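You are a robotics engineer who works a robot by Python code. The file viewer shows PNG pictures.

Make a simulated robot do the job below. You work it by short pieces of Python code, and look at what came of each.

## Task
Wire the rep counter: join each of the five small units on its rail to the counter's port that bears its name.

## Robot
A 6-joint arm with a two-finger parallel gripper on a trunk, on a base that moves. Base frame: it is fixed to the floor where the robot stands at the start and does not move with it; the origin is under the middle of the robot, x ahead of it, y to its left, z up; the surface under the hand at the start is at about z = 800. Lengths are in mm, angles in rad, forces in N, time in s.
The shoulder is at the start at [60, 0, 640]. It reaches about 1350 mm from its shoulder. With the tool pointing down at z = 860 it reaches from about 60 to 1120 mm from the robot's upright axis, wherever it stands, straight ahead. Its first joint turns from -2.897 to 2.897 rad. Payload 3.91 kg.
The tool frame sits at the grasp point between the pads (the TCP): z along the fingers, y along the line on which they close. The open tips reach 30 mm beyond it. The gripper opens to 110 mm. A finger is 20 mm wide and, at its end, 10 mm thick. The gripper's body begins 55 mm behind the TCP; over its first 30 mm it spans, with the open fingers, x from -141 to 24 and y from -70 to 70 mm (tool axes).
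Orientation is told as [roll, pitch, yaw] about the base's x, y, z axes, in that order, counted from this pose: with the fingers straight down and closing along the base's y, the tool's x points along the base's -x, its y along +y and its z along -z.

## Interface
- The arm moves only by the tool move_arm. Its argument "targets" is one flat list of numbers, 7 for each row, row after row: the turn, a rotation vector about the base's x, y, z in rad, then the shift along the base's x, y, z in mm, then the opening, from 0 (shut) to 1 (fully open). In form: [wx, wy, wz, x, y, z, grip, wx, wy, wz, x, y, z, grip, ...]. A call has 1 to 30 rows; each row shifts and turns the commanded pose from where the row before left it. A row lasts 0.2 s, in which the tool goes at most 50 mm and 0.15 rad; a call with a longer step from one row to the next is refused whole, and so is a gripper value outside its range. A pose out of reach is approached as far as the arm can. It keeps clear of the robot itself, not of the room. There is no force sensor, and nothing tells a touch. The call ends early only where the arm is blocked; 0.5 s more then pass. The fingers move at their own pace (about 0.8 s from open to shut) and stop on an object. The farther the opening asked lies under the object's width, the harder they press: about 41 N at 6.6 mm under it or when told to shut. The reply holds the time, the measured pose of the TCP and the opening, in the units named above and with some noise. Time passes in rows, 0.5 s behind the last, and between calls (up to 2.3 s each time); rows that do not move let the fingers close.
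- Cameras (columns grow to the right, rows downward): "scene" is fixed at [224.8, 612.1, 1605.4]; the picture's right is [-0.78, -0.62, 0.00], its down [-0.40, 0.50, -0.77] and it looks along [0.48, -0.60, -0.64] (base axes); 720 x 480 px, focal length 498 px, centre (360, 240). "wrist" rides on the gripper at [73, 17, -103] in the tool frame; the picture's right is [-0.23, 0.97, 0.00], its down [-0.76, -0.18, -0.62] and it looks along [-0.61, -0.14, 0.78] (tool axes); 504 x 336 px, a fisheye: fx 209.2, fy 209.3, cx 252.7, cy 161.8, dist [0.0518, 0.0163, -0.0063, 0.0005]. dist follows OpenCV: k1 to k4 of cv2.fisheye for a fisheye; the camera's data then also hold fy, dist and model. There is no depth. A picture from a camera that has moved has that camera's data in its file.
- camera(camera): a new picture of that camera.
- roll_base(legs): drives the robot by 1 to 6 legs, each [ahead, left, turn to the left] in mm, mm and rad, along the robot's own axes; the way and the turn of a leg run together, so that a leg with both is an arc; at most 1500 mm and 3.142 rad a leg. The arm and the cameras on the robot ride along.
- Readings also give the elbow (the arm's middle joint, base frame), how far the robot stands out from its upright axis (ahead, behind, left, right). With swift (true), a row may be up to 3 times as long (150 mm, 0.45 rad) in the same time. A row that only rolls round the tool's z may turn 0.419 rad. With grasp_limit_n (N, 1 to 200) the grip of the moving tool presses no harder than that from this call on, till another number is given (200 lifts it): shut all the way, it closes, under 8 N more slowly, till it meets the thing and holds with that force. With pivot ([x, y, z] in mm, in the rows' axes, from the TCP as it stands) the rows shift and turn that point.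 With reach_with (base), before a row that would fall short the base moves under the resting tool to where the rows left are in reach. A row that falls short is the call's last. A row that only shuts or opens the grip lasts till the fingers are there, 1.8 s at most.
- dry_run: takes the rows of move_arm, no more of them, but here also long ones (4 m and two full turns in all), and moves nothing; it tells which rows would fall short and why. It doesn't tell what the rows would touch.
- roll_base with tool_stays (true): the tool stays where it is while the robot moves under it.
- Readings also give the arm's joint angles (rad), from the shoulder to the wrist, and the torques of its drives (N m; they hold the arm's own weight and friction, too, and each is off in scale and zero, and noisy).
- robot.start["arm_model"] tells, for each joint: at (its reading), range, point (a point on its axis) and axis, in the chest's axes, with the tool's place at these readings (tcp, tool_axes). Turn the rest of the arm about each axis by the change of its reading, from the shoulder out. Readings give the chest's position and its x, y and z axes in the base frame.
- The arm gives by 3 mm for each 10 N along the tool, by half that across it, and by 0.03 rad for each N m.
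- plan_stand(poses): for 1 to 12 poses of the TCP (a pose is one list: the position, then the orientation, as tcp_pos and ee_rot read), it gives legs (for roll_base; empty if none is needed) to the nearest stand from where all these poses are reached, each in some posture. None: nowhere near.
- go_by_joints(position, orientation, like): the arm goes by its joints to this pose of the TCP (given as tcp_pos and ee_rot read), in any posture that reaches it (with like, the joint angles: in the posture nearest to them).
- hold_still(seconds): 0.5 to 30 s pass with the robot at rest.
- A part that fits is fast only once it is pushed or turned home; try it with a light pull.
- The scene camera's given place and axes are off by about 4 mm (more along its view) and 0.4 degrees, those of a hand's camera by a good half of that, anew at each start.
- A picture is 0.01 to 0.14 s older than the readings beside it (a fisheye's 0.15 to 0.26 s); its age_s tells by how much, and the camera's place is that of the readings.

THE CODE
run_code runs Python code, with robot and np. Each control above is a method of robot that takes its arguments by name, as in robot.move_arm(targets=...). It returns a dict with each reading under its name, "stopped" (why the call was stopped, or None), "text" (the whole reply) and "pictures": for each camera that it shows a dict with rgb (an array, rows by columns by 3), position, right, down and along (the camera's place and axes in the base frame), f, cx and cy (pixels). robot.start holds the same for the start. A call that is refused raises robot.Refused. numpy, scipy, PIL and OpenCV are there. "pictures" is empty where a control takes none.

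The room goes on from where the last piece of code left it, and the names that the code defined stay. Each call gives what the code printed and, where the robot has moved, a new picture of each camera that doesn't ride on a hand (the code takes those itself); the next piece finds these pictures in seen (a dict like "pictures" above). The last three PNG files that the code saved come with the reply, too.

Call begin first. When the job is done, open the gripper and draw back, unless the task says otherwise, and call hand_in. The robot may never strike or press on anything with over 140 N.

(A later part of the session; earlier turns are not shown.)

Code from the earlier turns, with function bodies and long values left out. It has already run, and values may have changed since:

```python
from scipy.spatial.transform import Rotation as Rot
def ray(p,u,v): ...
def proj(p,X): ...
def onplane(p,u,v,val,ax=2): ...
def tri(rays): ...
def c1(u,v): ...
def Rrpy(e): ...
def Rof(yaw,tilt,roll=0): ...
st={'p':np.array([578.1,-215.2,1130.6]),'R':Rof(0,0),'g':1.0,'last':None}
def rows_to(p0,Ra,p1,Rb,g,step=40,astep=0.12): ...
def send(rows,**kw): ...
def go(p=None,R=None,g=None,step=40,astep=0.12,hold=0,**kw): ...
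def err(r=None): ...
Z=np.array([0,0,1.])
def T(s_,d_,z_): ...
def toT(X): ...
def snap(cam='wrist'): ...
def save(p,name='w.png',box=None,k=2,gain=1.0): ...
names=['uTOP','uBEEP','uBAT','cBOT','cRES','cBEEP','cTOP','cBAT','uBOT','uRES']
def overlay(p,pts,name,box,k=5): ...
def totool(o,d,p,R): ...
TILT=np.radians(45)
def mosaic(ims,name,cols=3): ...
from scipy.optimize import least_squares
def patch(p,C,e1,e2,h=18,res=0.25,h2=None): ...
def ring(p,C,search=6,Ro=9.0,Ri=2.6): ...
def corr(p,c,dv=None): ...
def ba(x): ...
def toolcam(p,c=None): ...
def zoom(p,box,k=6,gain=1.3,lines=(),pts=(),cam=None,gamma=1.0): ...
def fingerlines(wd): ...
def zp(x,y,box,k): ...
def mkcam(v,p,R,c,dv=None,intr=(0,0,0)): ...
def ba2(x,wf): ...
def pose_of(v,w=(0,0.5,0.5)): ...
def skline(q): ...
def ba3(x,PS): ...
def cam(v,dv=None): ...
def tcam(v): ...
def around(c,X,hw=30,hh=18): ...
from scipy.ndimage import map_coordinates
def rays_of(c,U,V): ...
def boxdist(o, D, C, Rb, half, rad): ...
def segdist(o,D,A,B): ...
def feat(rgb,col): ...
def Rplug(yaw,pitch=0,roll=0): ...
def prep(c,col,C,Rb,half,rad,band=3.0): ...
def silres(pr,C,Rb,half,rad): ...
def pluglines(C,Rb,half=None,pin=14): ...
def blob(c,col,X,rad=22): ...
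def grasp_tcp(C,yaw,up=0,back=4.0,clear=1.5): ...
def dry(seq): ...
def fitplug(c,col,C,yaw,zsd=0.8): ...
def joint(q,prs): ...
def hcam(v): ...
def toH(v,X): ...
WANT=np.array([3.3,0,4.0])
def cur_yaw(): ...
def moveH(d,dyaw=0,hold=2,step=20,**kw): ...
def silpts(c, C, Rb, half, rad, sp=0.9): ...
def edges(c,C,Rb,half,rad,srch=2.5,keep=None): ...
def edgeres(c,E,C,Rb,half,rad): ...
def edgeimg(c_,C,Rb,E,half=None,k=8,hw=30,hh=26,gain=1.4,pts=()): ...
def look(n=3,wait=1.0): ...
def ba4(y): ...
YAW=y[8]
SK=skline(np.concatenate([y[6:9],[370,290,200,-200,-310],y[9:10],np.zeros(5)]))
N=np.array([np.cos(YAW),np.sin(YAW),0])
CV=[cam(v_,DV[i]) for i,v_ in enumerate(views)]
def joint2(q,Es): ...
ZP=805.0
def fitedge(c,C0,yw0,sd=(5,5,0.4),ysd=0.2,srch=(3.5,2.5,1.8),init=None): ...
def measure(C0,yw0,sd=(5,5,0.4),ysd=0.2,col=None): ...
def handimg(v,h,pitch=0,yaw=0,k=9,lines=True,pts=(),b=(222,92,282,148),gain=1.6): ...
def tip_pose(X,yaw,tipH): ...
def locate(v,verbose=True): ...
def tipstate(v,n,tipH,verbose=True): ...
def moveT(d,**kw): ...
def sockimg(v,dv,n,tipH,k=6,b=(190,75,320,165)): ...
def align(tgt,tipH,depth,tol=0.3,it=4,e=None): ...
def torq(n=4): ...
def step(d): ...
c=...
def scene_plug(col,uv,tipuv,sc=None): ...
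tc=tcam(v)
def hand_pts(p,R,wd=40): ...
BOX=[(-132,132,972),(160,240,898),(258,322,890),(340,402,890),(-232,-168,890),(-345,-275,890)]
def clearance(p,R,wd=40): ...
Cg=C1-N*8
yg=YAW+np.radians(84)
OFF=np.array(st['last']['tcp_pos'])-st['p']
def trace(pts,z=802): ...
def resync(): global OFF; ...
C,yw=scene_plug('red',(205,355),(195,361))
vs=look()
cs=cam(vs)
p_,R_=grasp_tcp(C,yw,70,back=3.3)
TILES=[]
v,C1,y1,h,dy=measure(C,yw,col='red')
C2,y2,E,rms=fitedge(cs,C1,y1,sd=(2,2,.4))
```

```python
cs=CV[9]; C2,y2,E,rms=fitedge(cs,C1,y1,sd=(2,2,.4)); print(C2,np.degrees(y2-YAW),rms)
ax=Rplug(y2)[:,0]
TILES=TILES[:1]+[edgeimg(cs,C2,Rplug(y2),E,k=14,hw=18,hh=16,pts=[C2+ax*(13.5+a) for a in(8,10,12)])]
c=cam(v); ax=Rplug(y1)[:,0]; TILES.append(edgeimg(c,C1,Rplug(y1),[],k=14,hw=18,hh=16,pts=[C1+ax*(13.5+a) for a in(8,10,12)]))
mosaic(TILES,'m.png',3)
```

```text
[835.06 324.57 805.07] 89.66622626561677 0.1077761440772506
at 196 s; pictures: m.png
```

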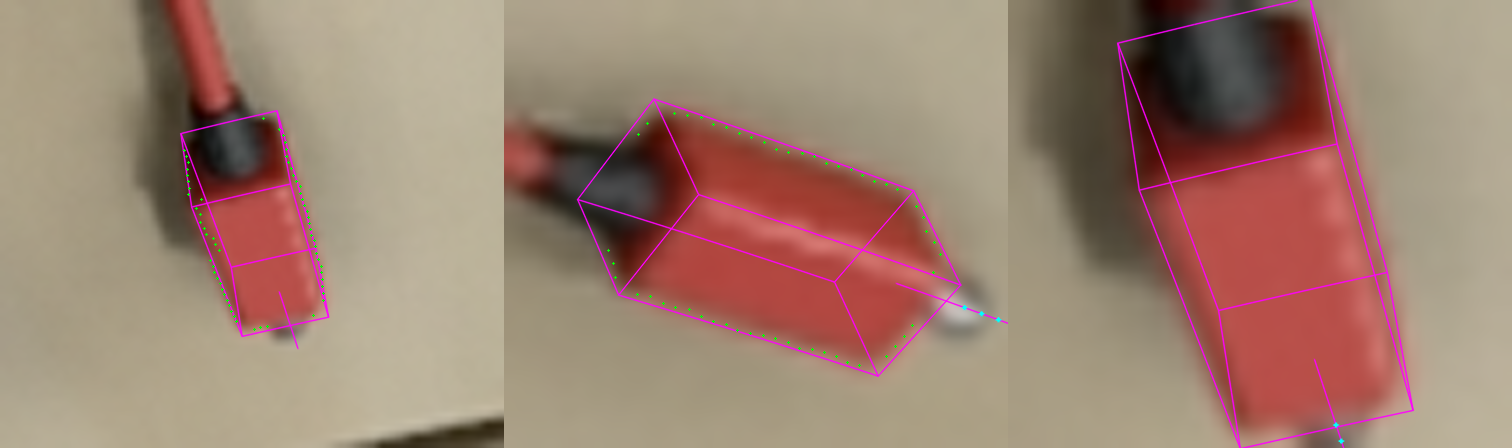

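```python
def descend(C,yw,h,dy):
    global TILES
    moveH(h-WANT+[0,0,5],dy,hold=0,step=15); v,C1,y1,h,dy=measure(C,yw,sd=(.8,.8,.5),ysd=0.03)
    moveH(h-WANT,0,hold=0); v,C1,y1,h,dy=measure(C,yw,sd=(.8,.8,.5),ysd=0.03)
    if np.abs(h-WANT).max()>1.1:
        moveH(h-WANT,0,hold=0); v,C1,y1,h,dy=measure(C,yw,sd=(.8,.8,.5),ysd=0.03)
    resync(); return v,h,dy
def close_lift(v_pre,h,up=15):
    go(g=0.2); go(g=0.13); go(g=0.0); v_cl=look(); moveH([0,0,up],step=8,hold=0); v_up=look(); print(err())
    hh=np.array([h[0],0.2,h[2]])
    mosaic([handimg(v_,hh,lines=l,k=8) for l in(0,1) for v_ in(v_pre,v_cl,v_up)],'m2.png',3)
    return v_cl,v_up
Cr=(C1+C2)/2; TILES=[]
v,h_pre,dy=descend(Cr,y1,h,dy); mosaic(TILES,'m.png',3)
v_cl,v_up=close_lift(v,h_pre)
```

```text
plug [834.67 325.06 805.74] inH [ 3.11 -0.25  0.73] dyaw 0.8 res 0.41 apex z 805.0
plug [834.58 324.87 805.37] inH [2.72 0.56 2.67] dyaw 0.1 res 0.21 apex z 802.7
plug [834.53 324.64 805.16] inH [ 3.77 -0.59  3.99] dyaw 0.4 res 0.34 apex z 801.2
t 207 pos [830.5 308.7 846.7] err [-2.31  3.44  4.32] rot err(mrad) [-1.66 -1.1  -2.39] grip 10.8
at 207 s; pictures: scene, m.png, m2.png
```

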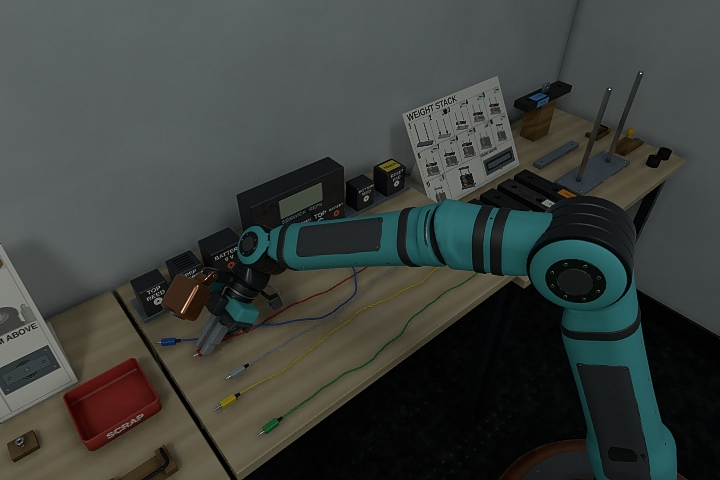

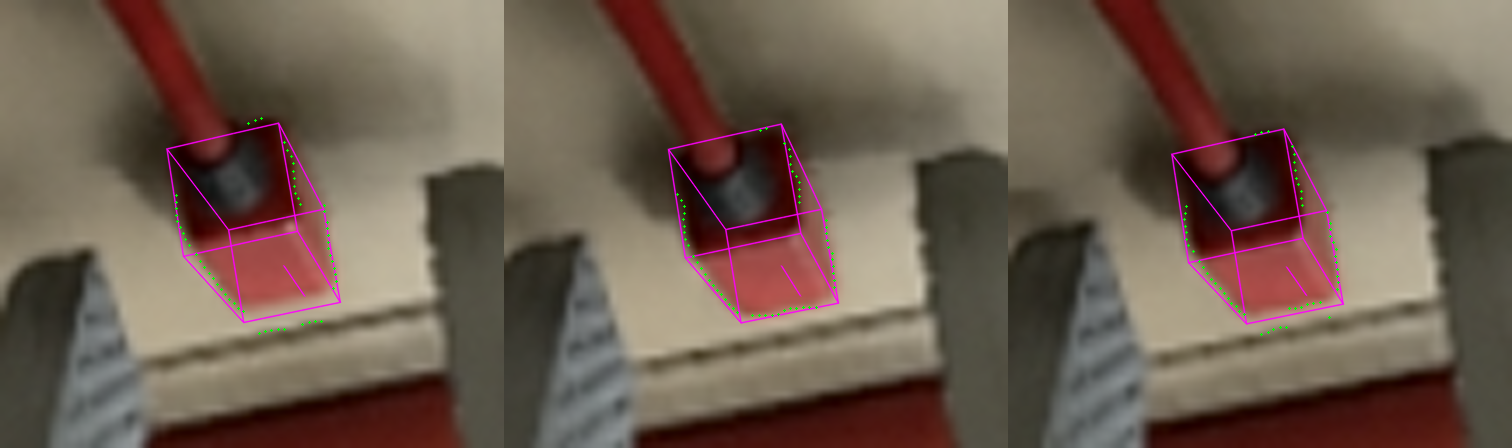

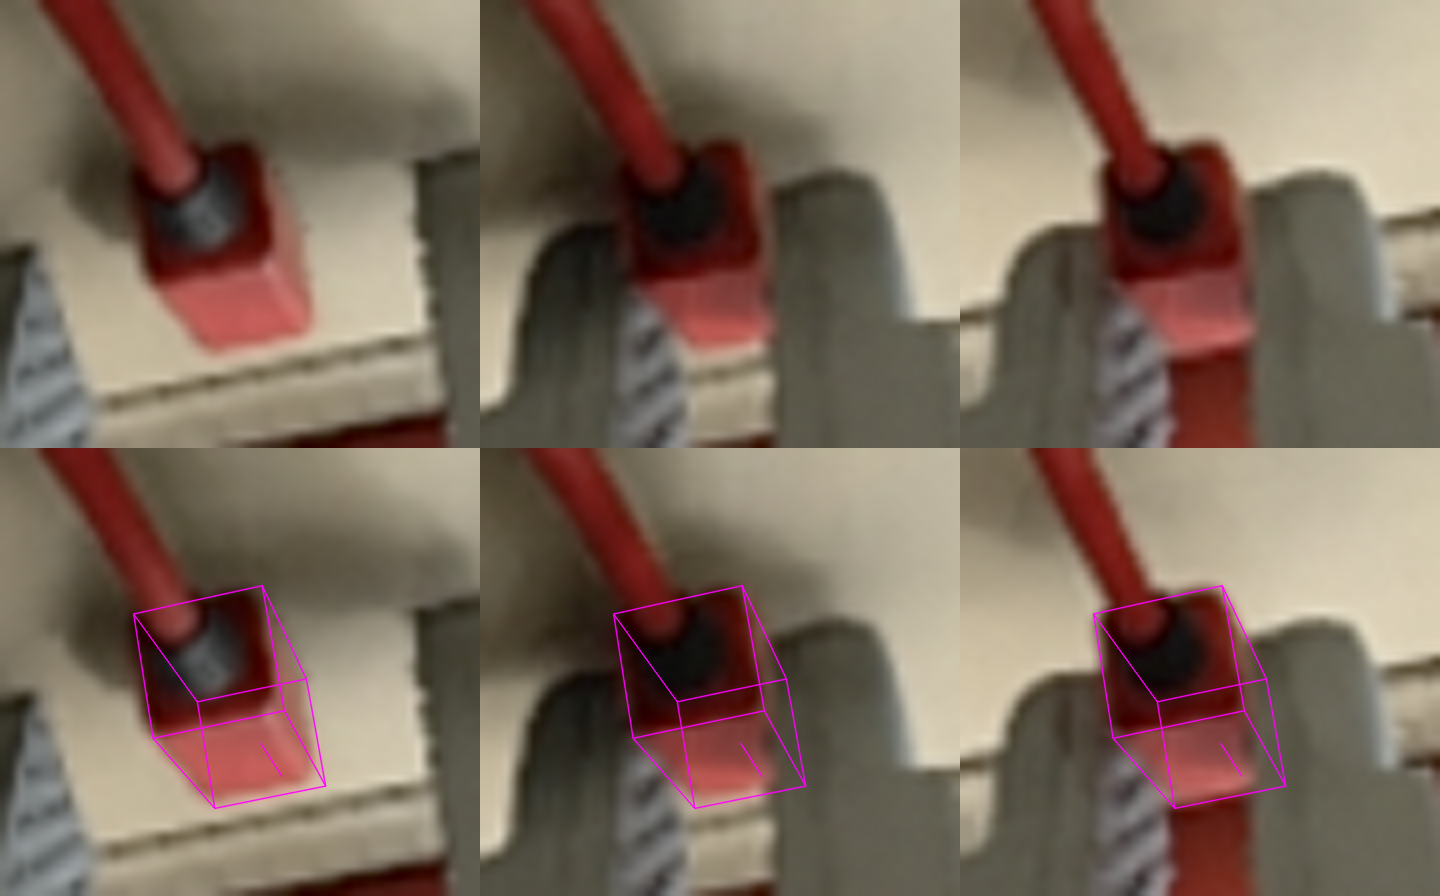

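```python
def carry(way,tipH,step=15):
    for s_,d_,z_,a in way:
        p_,R_=tip_pose(T(s_,d_,z_),YAW+np.radians(a),np.array([3.3,0,4.0]))
        cl=clearance(p_,R_,12); assert cl[0]>8,cl
        go(p_-OFF,R_,step=step,astep=0.07)
    resync()
PIN=10.0; tipH=np.array([3.3+13.5+PIN,-0.09,3.9]); tgt='uBAT'
carry([(335,205,824,78),(280,240,828,62)],tipH)
robot.hold_still(seconds=0.5); sc1=snap('scene')
carry([(235,215,865,45),(205,130,865,18),(200,70,852,0)],tipH)
p_,R_=tip_pose(SK[tgt]-N*20,YAW,tipH); go(p_-OFF,R_,step=12)
v=look(); print(err()); e,dv,ang=tipstate(v,tgt,tipH)
save(v,k=2,gain=1.3); mosaic([sockimg(v,dv,tgt,tipH),handimg(v,[3.3,0.2,3.8],k=6,b=(190,75,320,165))],'m.png',2); save(sc1,'s1.png',box=(100,150,560,480),k=2,gain=1.4)
```

```text
t 219 pos [897.  159.4 868.8] err [-3.73  4.35  2.71] rot err(mrad) [ 1.47  0.1  -1.18] grip 10.8
  rings ['uTOP', 'uBEEP', 'cBOT', 'cRES', 'cBEEP'] dv [ 0.62 -1.14 -0.41  0.93 -0.08  0.11] res 0.0535070856586799
  tip (in,left,up) [-20.25  -0.05  -0.17] axis yaw,pitch mrad -1 -0 grip 10.8
at 219 s; pictures: scene, w.png, m.png, s1.png
```

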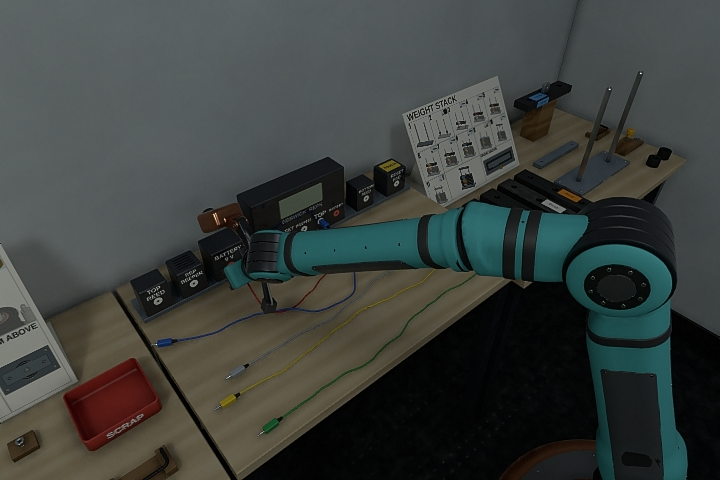

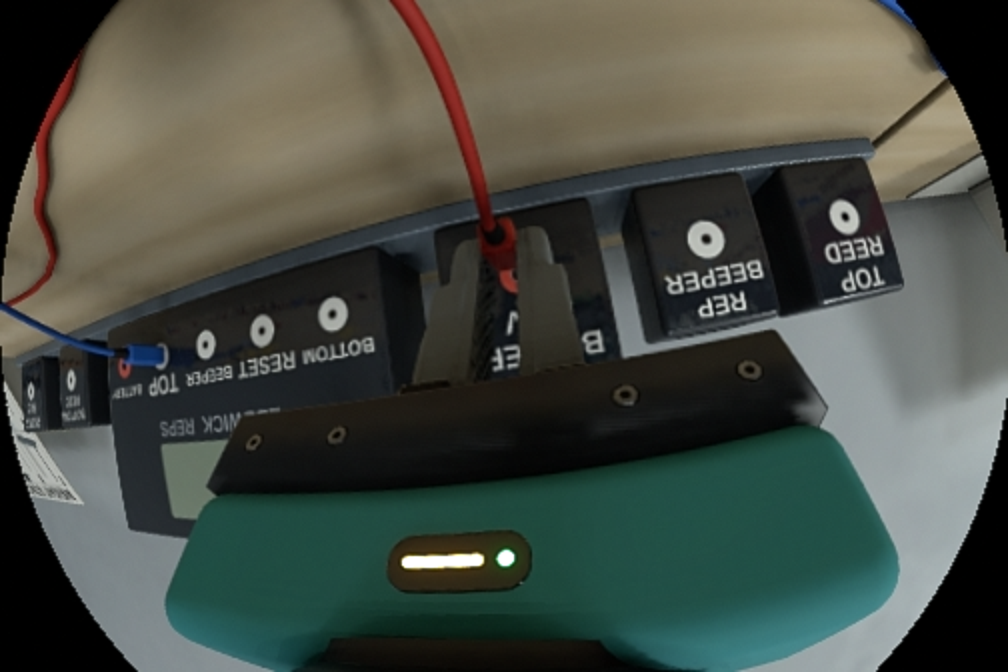

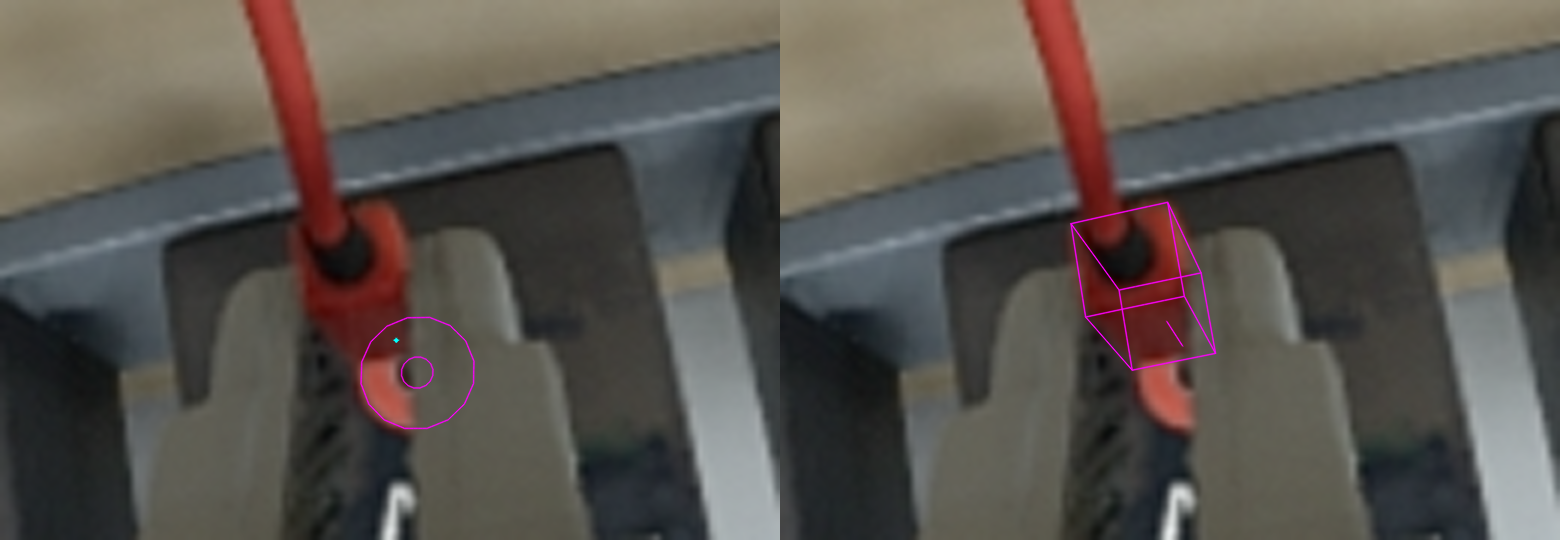

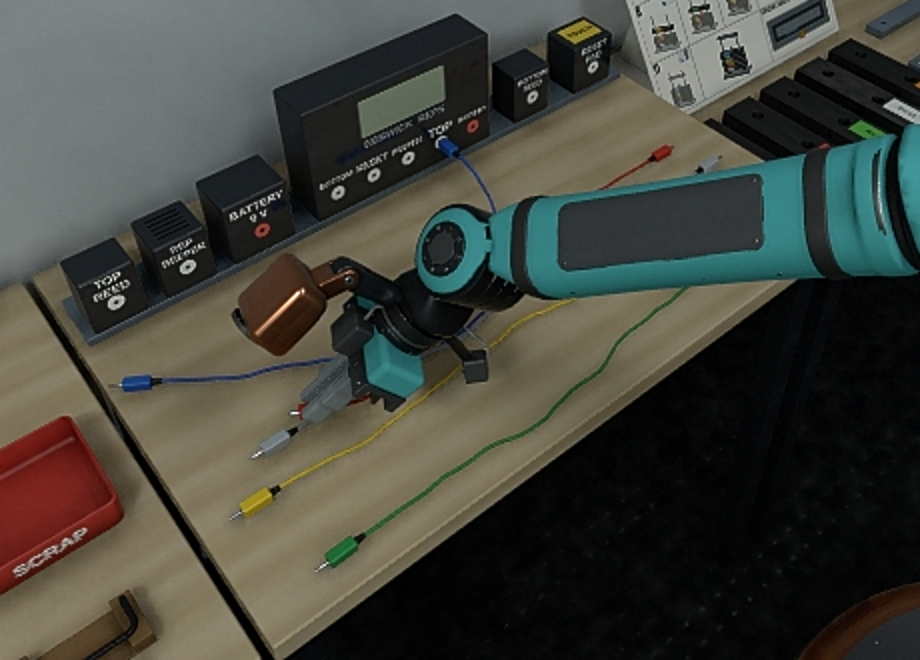

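```python
def force(tq,base): return -(tq[5]-base[5])/0.165
def insert(tgt,tipH,e=None,pin=14):
    global TILES,BASE
    v,e,dv=align(tgt,tipH,-3.5,e=e,tol=0.35); BASE=torq(3); TILES=[sockimg(v,dv,tgt,tipH,k=4)]; prev=e[0]
    for i in range(16):
        moveT([2.5,0,0],step=2.5); v=look(2); e,dv,ang=tipstate(v,tgt,tipH,False); F=force(torq(2),BASE); print('  depth/left/up',e,'F %.1f'%F,'grip',v['grip'])
        if i%2==1: TILES.append(sockimg(v,dv,tgt,tipH,k=4))
        if e[0]<3.5 and F>11: print('ON THE FACE?'); moveT([-8,0,0]); ok=False; break
        if F>26: ok=e[0]>pin-3 and e[0]-prev<0.5; break
        prev=e[0]
    else: ok=False
    TILES.append(sockimg(v,dv,tgt,tipH,k=4)); mosaic(TILES,'m.png',3)
    return ok,e,F
def pulltest(tgt,tipH,F):
    moveT([-F/3.3,0,0],step=2.5); robot.hold_still(seconds=0.5); F=force(torq(2),BASE); print('  unloaded F %.1f'%F)
    moveT([-(F+4)/3.3,0,0],step=2.5); v=look(2); e,dv,ang=tipstate(v,tgt,tipH,False); F=force(torq(2),BASE); print('  pulled: depth',e,'F %.1f'%F)
    moveT([-F/3.3,0,0]); robot.hold_still(seconds=0.5); return e
ok,e,F=insert(tgt,tipH,e,pin=10); print(ok)
if ok: e2=pulltest(tgt,tipH,F)
```

```text
rings ['uTOP', 'uBEEP', 'cBOT', 'cRES', 'cBEEP'] dv [ 0.37 -0.61 -0.43  0.74 -0.08  0.32] res 0.07811179793642964
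  tip (in,left,up) [-2.14  0.3   0.64] axis yaw,pitch mrad -1 0 grip 10.8
  rings ['uTOP', 'uBEEP', 'cBOT', 'cRES', 'cBEEP'] dv [-0.03 -0.43  0.49 -0.36 -0.13 -0.21] res 0.06850006572702227
  tip (in,left,up) [-3.43  0.32  0.03] axis yaw,pitch mrad -1 -1 grip 10.8
  depth/left/up [-1.79 -0.94  0.42] F -0.3 grip 10.8
  depth/left/up [ 0.53 -0.15  0.33] F -0.6 grip 10.8
  depth/left/up [ 2.27 -0.14  0.38] F 3.8 grip 10.8
  depth/left/up [ 3.8  -0.16  0.34] F 2.2 grip 10.8
  depth/left/up [ 5.15 -0.15  0.36] F 6.5 grip 10.8
  depth/left/up [ 7.91 -0.19  0.34] F 3.7 grip 10.8
  depth/left/up [ 9.49 -0.19  0.33] F 4.5 grip 10.8
  depth/left/up [ 9.5  -0.18  0.31] F 12.0 grip 10.8
  depth/left/up [ 9.51 -0.16  0.26] F 19.7 grip 10.8
  depth/left/up [ 9.52 -0.14  0.23] F 24.1 grip 10.8
  depth/left/up [ 9.52 -0.14  0.21] F 34.0 grip 10.8
True
  unloaded F 8.9
  pulled: depth [ 9.53 -0.15  0.35] F -5.4
at 259 s; pictures: scene, m.png
```

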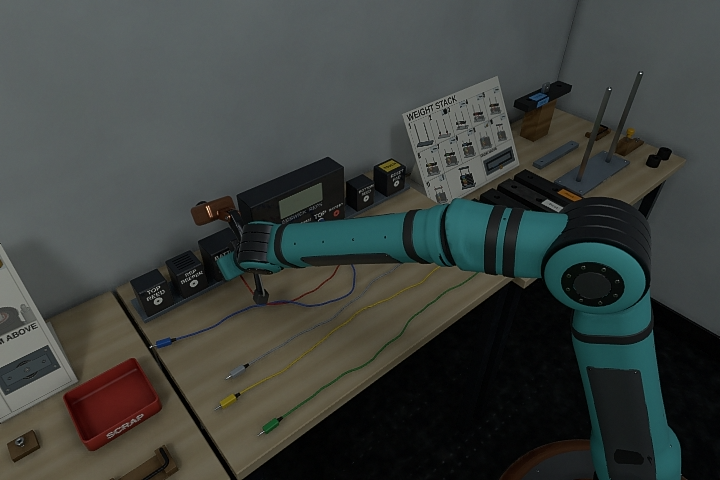

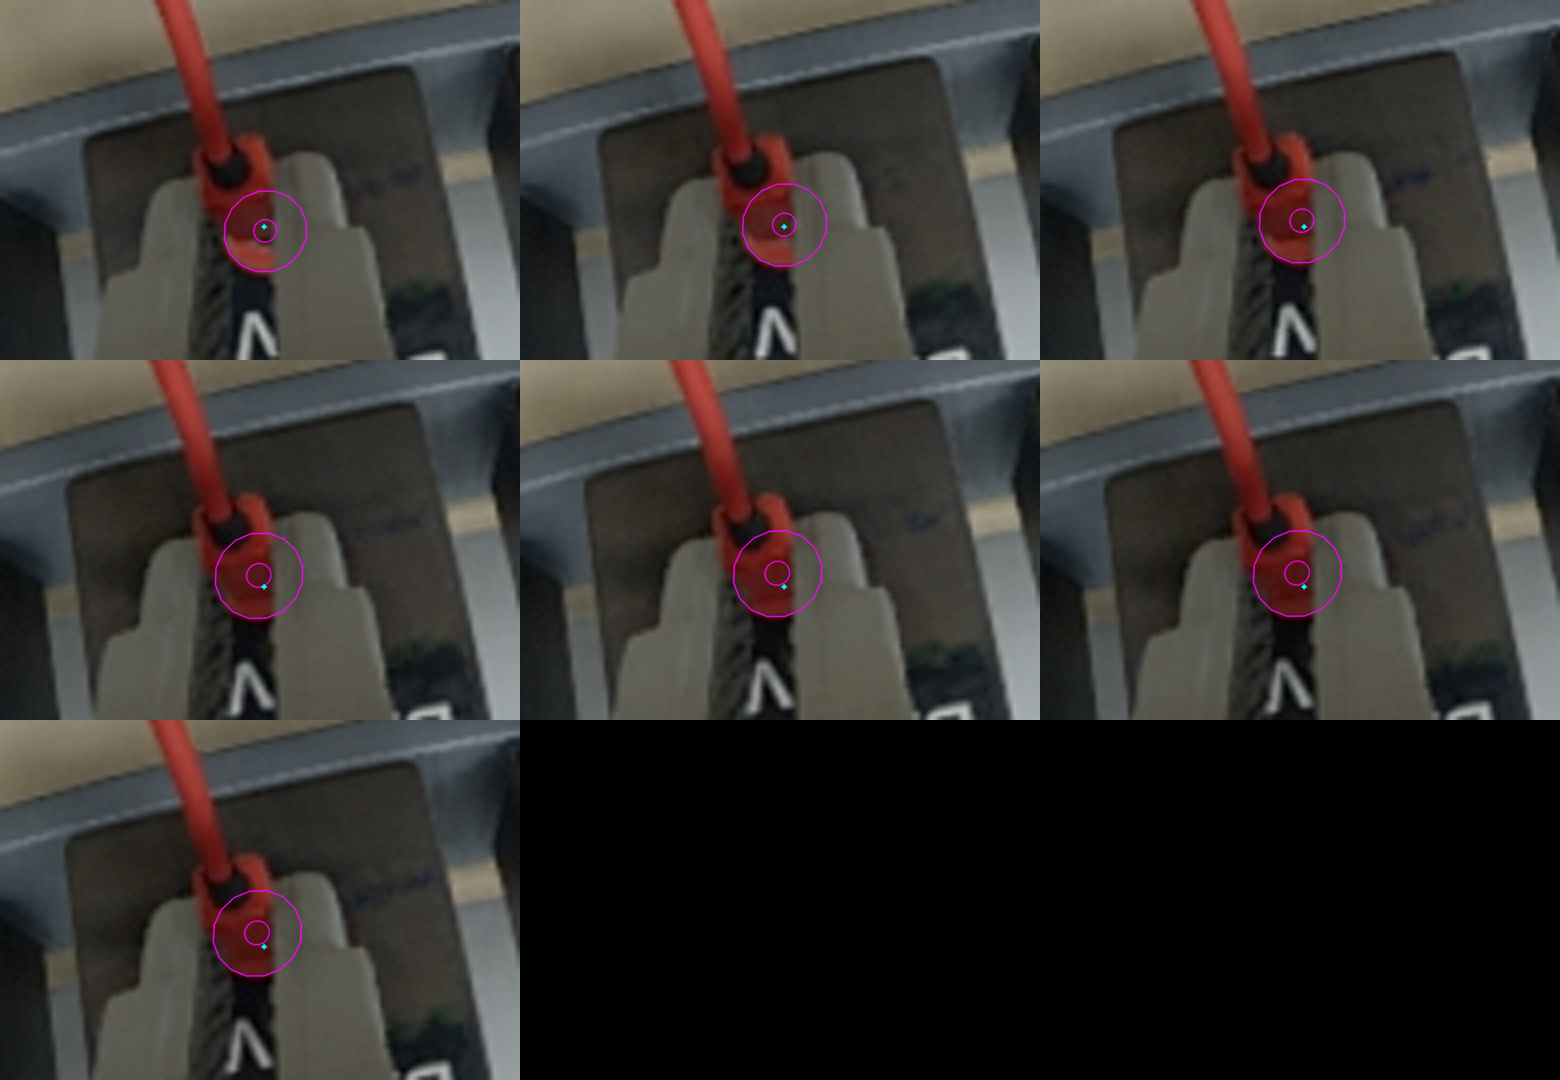

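```python
def release():
    go(g=0.2); robot.hold_still(seconds=0.5); moveT([-12,0,30],step=10); moveT([-60,0,50],step=20,g=0.3)
PARK=(np.array([600,-215,1130.]),Rof(YAW,np.radians(20)))
def park(name='s1.png'):
    p=st['p'].copy(); p[2]=max(p[2],1010); go(p-N*20); go(*PARK); robot.hold_still(seconds=0.7)
    ims=[snap('scene') for i in range(3)]; sc=dict(ims[0]); sc['rgb']=np.mean([i['rgb'].astype(np.float32) for i in ims],0)
    save(sc,name,box=(100,140,560,470),k=3,gain=1.5); return sc
release(); sc=park()
```

```text
at 268 s; pictures: scene, s1.png
```

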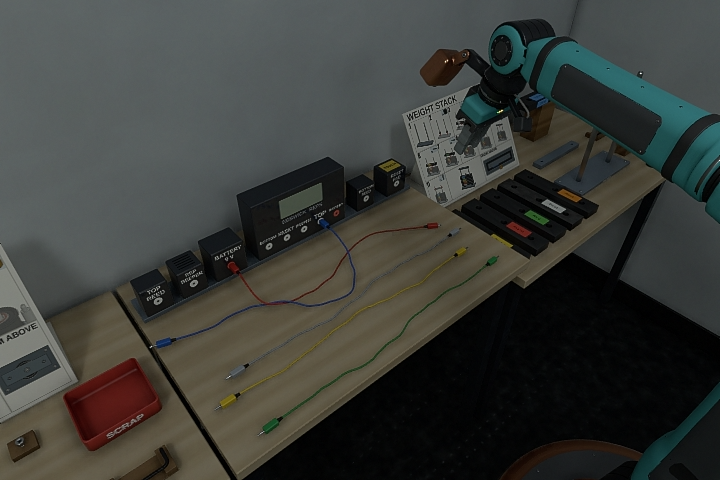

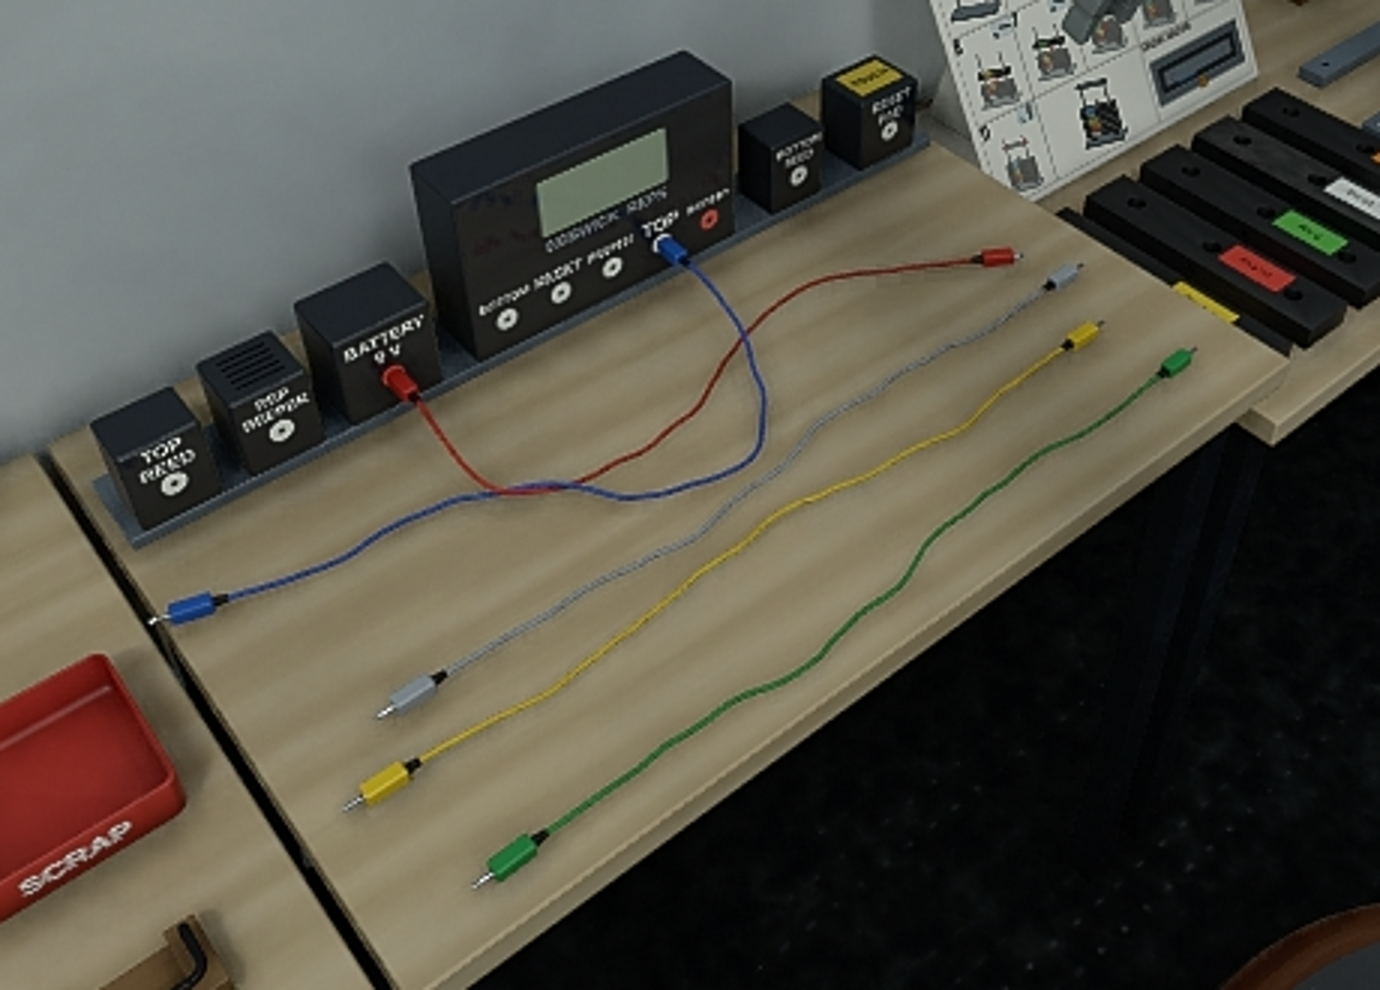

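```python
COL=['blue']
def edges(c,C,Rb,half,rad,srch=2.5,keep=None):
    from scipy.ndimage import spline_filter
    if '_sp' not in c: c['_sp']=[spline_filter(c['rgb'][...,k].astype(np.float32)) for k in range(3)]
    E=[]; o=c['position']; ts=np.arange(-srch-1,srch+1.01,0.1)
    for sg,n,ij in silpts(c,C,Rb,half,rad):
        X=C+Rb@(sg*(np.array(half)-rad))+n*rad; D=((X-o)/np.linalg.norm(X-o))[None]; ax=Rb[:,0]
        if segdist(o,D,C-ax*half[0],C-ax*(half[0]+12))[0]<4.3 or segdist(o,D,C+ax*half[0],C+ax*(half[0]+13))[0]<2.6 and (C-o)@ax/np.linalg.norm(C-o)<0.9: continue
        u=proj(c,X); m=proj(c,X+n*0.5)-u; m/=np.linalg.norm(m); P=(u+ts[:,None]*m)
        pr=np.stack([map_coordinates(c['_sp'][k],[P[:,1],P[:,0]],order=3,prefilter=False) for k in range(3)],1)
        df=pr[10:]-pr[:-10]; g=np.linalg.norm(df,axis=1); tt=ts[5:-5]
        ch=feat(pr,COL[0])/(pr.sum(1)+30); dch=np.maximum(ch[:-10]-ch[10:],0); gate=dch/(dch.max()+1e-6)
        gw=g*np.exp(-0.5*(tt/(srch*1.2))**2)*(0.15+gate); k=gw.argmax()
        lo=max(0,k-4); k=lo+g[lo:k+5].argmax()
        if 0<k<len(g)-1 and g[k]>8: E.append((sg,n,u+tt[k]*m,m,min(1,g[k]/30),ij))
    return E
def hover(col,C,yw,via=None,up=70):
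    global TILES
    COL[0]=col
    for u_ in(up,30,0):
        cl=clearance(*grasp_tcp(C,yw,u_,back=3.3),33); assert cl[0]>8,cl
    p_,R_=grasp_tcp(C,yw,up,back=3.3); pv=p_-N*50+Z*60
    print(dry([(pv,R_),(p_,R_),grasp_tcp(C,yw)]))
    go(pv,R_,g=0.3); resync(); go(p_-OFF,R_,step=25)
    TILES=[]; v,C1,y1,h,dy=measure(C,yw,col=col); print(toT(C1),np.degrees(y1-YAW)); save(v,k=2,gain=1.2); mosaic(TILES[:],'m.png',1)
    return v,C1,y1,h,dy
C,yw=scene_plug('blue',(164,342.5),(150.5,347),sc)
go(T(150,230,1020),Rof(YAW+0.4,TILT))
v,C1,y1,h,dy=hover('blue',C,yw)
```

```text
blue [923.06 358.65 805.  ] [401.15  77.14 805.  ] yaw 73.84736929718358
every row is in reach
plug [923.85 358.1  805.03] inH [  2.97   0.41 -65.36] dyaw 0.0 res 0.17 apex z 870.4
[400.78  76.25 805.03] 73.88753863741667
at 276 s; pictures: scene, w.png, m.png
```

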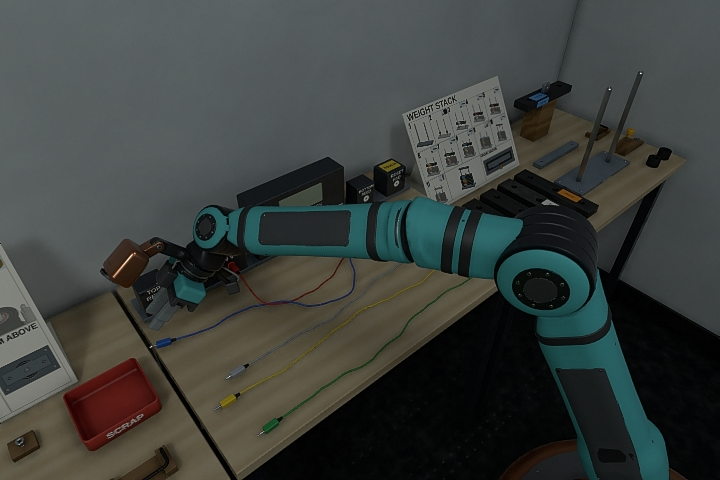

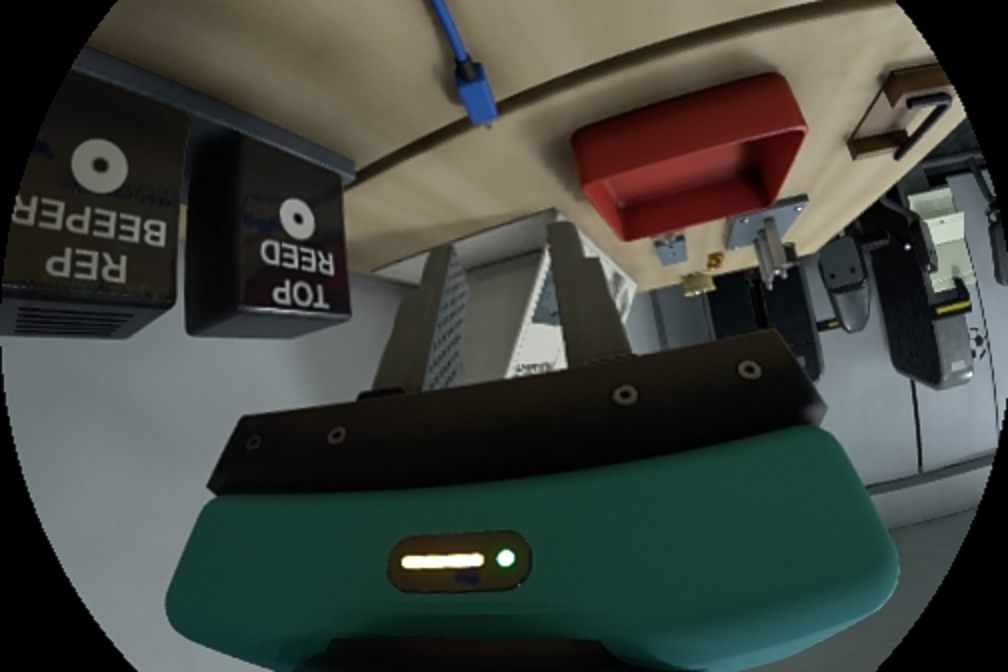

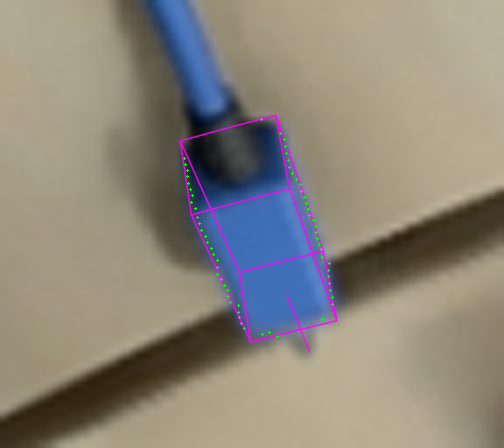

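```python
TILES=[]; v,h_pre,dy=descend(C1,y1,h,dy); mosaic(TILES,'m.png',3)
v_cl,v_up=close_lift(v,h_pre,up=30)
```

```text
plug [923.77 358.22 804.97] inH [ 3.48  0.26 -0.34] dyaw -0.2 res 0.30 apex z 805.3
plug [924.01 358.23 805.16] inH [2.62 0.31 3.61] dyaw -0.0 res 0.21 apex z 801.5
t 285 pos [916.7 340.8 860.9] err [-0.98  0.22  3.74] rot err(mrad) [-1.46  2.37 -1.77] grip 10.5
at 285 s; pictures: scene, m.png, m2.png
```

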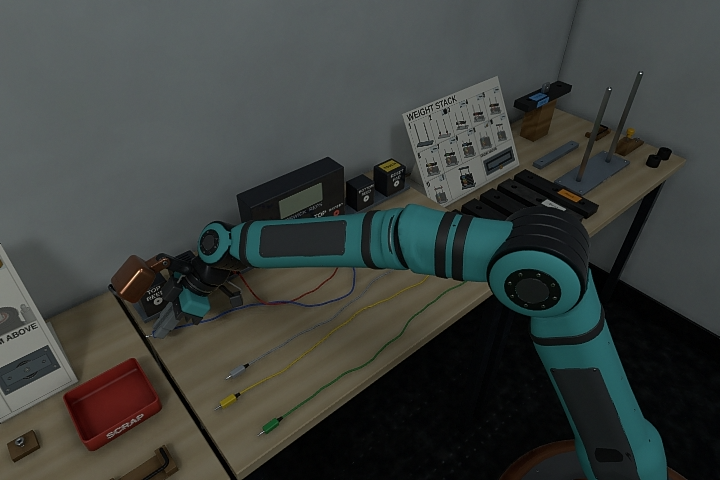

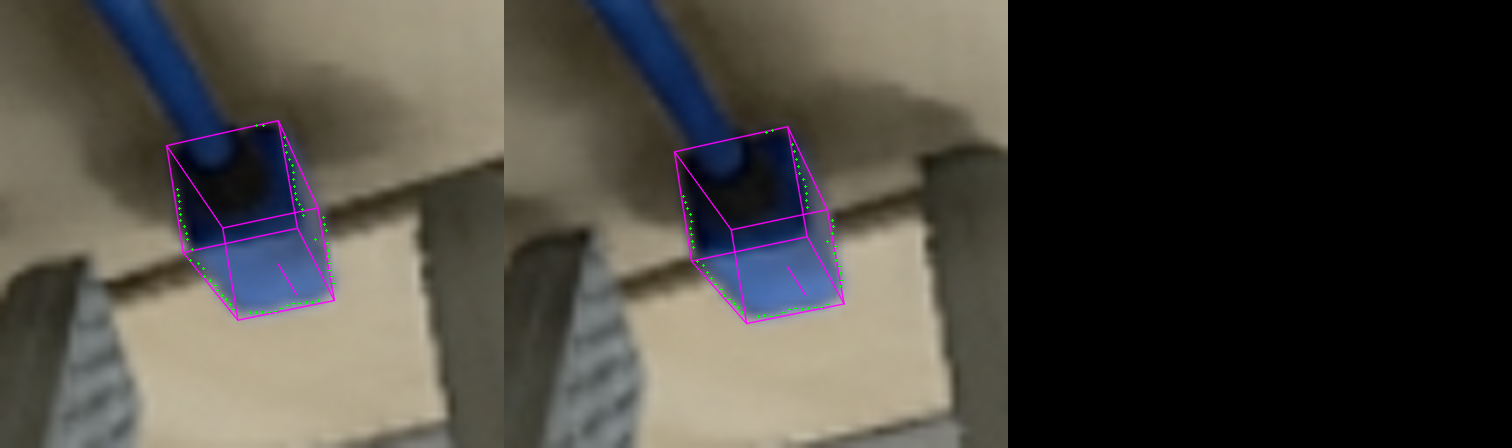

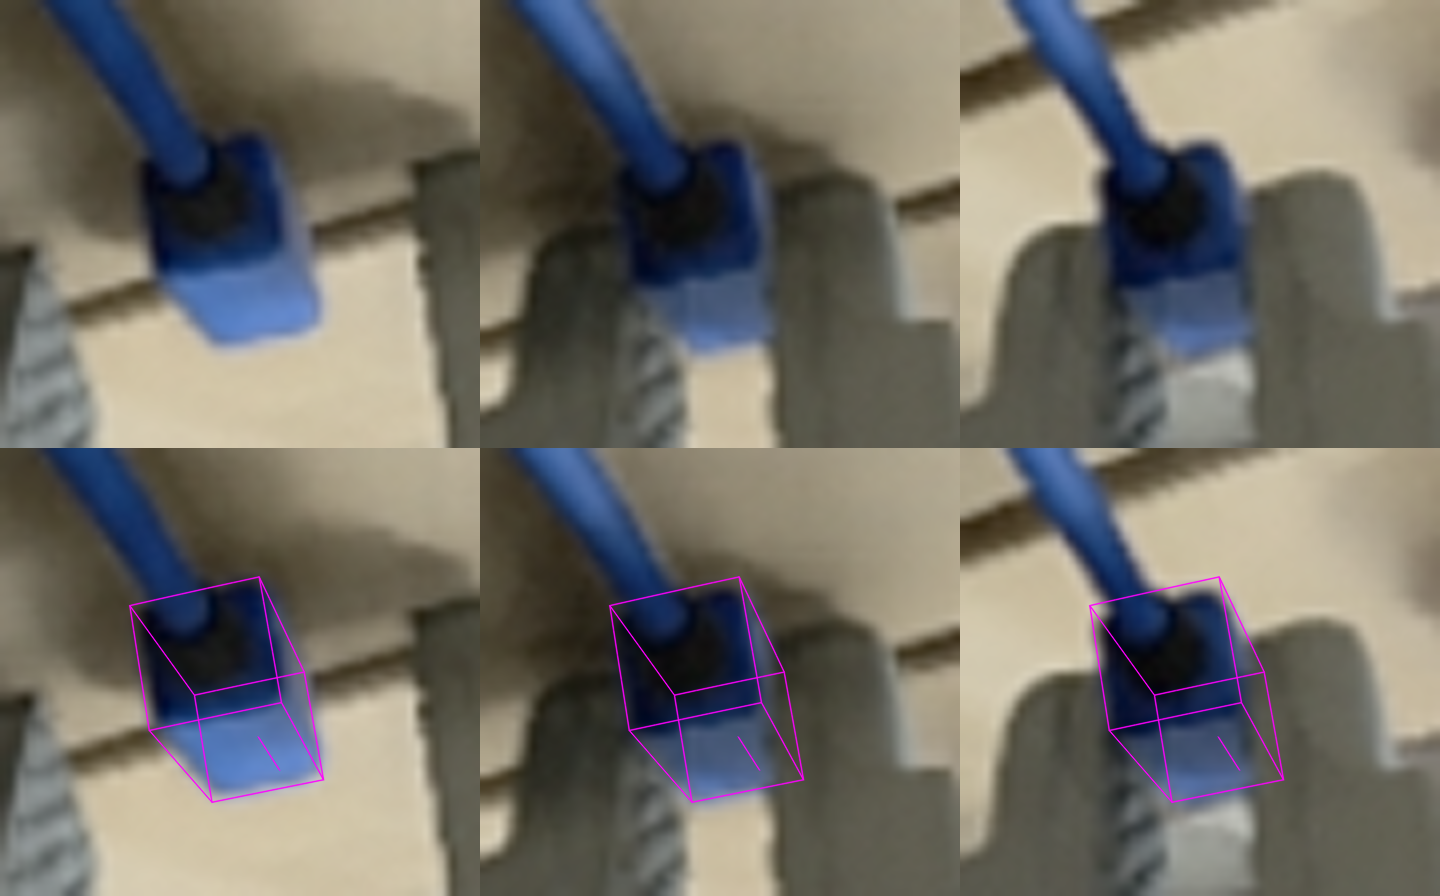

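```python
USED={'cTOP','uBAT'}
def locate(v,verbose=True):
    c=cam(v); ob=[]
    for n in names:
        if n in USED: continue
        u=proj(c,SK[n]); dd=SK[n]-c['position']
        if 25<u[0]<480 and 10<u[1]<195 and dd@N/np.linalg.norm(dd)>0.45:
            q_=ring(c,SK[n],search=3)
            if q_['cc']>0.88 and q_['rms']<0.07 and abs(q_['Ro']-9.1)<0.5: ob.append((n,q_['uv']))
    f=lambda dv:np.concatenate([(proj(cam(v,dv),SK[n])-uv)/0.08 for n,uv in ob]+[dv[:3]/0.6,dv[3:]/2.0])
    o=least_squares(f,np.zeros(6),loss='soft_l1'); dv=o.x
    if verbose: print('  rings',[n for n,_ in ob],'dv',dv,'res',np.abs(o.fun[:-6]).max()*.08 if ob else None)
    p,R=pose_of(v); return p+dv[:3],Rot.from_rotvec(dv[3:]/1000).as_matrix()@R,dv
def present(tgt,tipH,hh):
    p_,R_=tip_pose(SK[tgt]-N*20,YAW,tipH); go(p_-OFF,R_,step=12)
    v=look(); print(err()); e,dv,ang=tipstate(v,tgt,tipH)
    save(v,k=2,gain=1.3); mosaic([sockimg(v,dv,tgt,tipH),handimg(v,hh,k=6,b=(190,75,320,165))],'m.png',2); return e
PIN=14.0; hh=np.array([3.0,-0.15,4.05]); tipH=hh+[13.5+PIN,0,0]; tgt='uTOP'
carry([(385,85,850,45),(372,75,850,15),(370,65,848,0)],tipH)
e=present(tgt,tipH,hh)
```

```text
t 293 pos [929.7 327.  869.1] err [-2.3   2.35  3.87] rot err(mrad) [-6.05 -1.44  3.74] grip 10.5
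  rings ['uBEEP', 'cBOT', 'cRES'] dv [ 0.23  0.13 -0.17 -0.34  0.13  0.79] res 0.035254380554903264
  tip (in,left,up) [-18.87   0.8    0.11] axis yaw,pitch mrad 6 2 grip 10.5
at 293 s; pictures: scene, w.png, m.png
```

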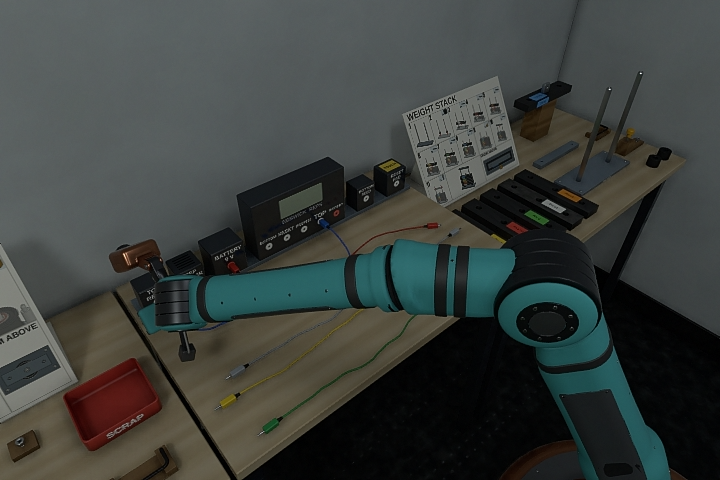

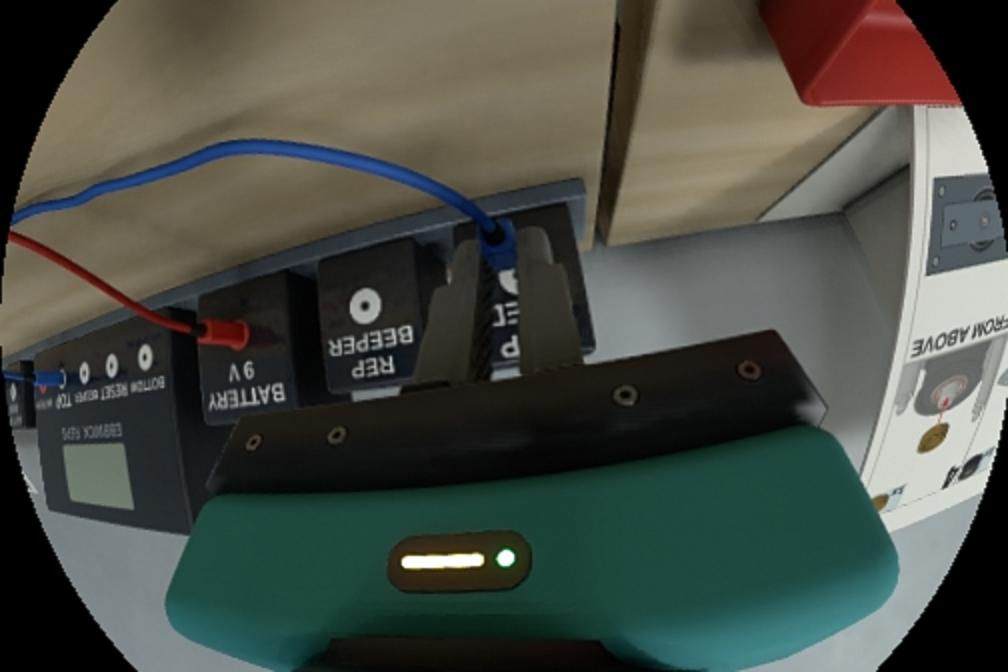

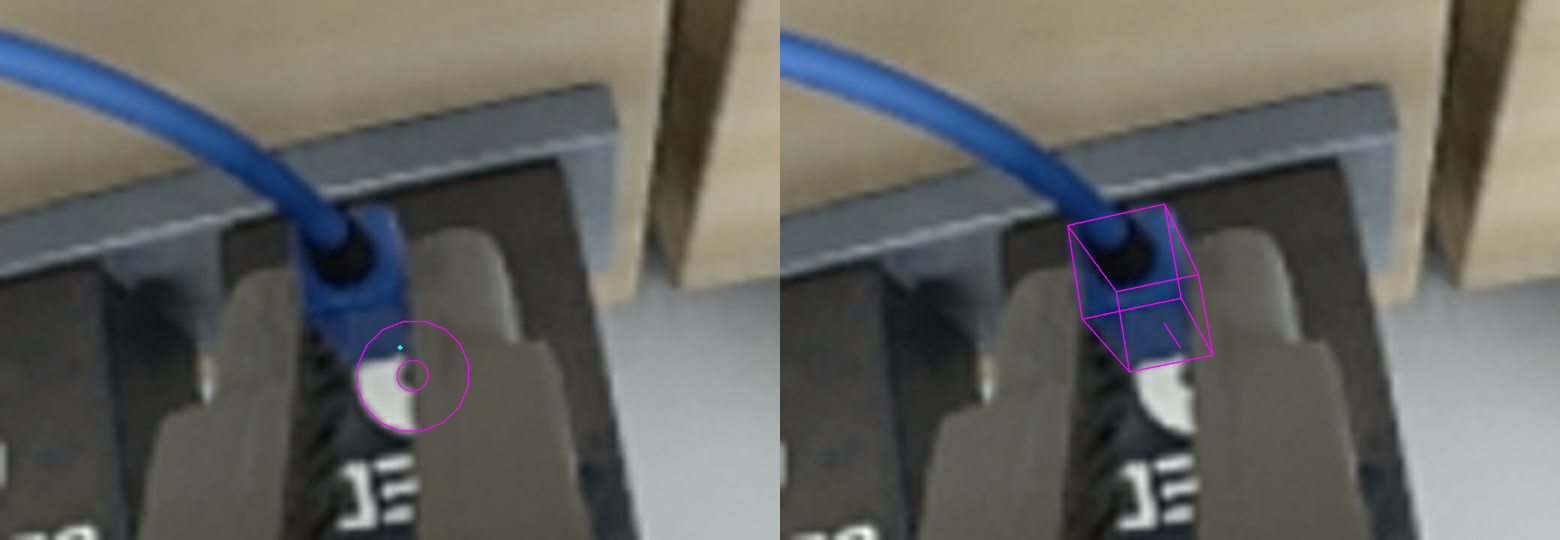

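```python
def pulltest(tgt,tipH,F):
    for i in range(3):
        moveT([-F/2.9,0,0],step=2.5); robot.hold_still(seconds=0.5); F=force(torq(2),BASE); print('  unloaded F %.1f'%F)
        if F<4: break
    moveT([-(F+4)/3.0,0,0],step=2.5); v=look(2); e,dv,ang=tipstate(v,tgt,tipH,False); F=force(torq(2),BASE); print('  pulled: depth',e,'F %.1f'%F)
    moveT([-F/3.0,0,0]); robot.hold_still(seconds=0.5); return e
ok,e,F=insert(tgt,tipH,e,pin=14); print(ok)
if ok: e2=pulltest(tgt,tipH,F)
```

```text
rings ['uBEEP', 'cBOT', 'cRES'] dv [-0.3  -0.54  0.11 -0.07  0.   -0.24] res 0.0382040599739355
  tip (in,left,up) [-4.29 -0.47 -0.42] axis yaw,pitch mrad 4 2 grip 10.5
  rings ['uBEEP', 'cBOT'] dv [-0.12 -0.18  0.26 -0.1  -0.08 -0.35] res 0.00584863071068753
  tip (in,left,up) [-2.97 -0.64 -0.15] axis yaw,pitch mrad 3 4 grip 10.5
  rings ['uBEEP', 'cBOT'] dv [ 0.11  0.04 -0.24  1.03 -0.09  0.33] res 0.00832402794296172
  tip (in,left,up) [-4.01  0.45  0.15] axis yaw,pitch mrad 4 4 grip 10.5
  rings ['uBEEP', 'cBOT', 'cRES'] dv [ 0.14  0.05  0.32  0.4  -0.27  0.11] res 0.03623896239497526
  tip (in,left,up) [-3.33  0.12 -0.6 ] axis yaw,pitch mrad 5 3 grip 10.5
  depth/left/up [-0.8   0.2  -0.29] F 0.2 grip 10.5
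  depth/left/up [ 1.85 -0.06  0.08] F 0.3 grip 10.5
  depth/left/up [2.93 0.3  0.33] F 1.9 grip 10.5
  depth/left/up [ 5.66 -0.    0.17] F 2.0 grip 10.5
  depth/left/up [7.35 0.1  0.23] F 2.1 grip 10.5
  depth/left/up [8.41 0.06 0.21] F 3.7 grip 10.5
  depth/left/up [9.39 0.17 0.34] F 6.8 grip 10.5
  depth/left/up [13.08  0.16  0.26] F 5.6 grip 10.5
  depth/left/up [13.91 -0.11  0.08] F 10.5 grip 10.5
  depth/left/up [13.87 -0.12  0.03] F 18.0 grip 10.5
  depth/left/up [14.17 -0.22 -0.08] F 26.5 grip 10.5
True
  unloaded F 4.1
  unloaded F 0.8
  pulled: depth [12.84  0.41  0.46] F -5.3
at 337 s; pictures: scene, m.png
```

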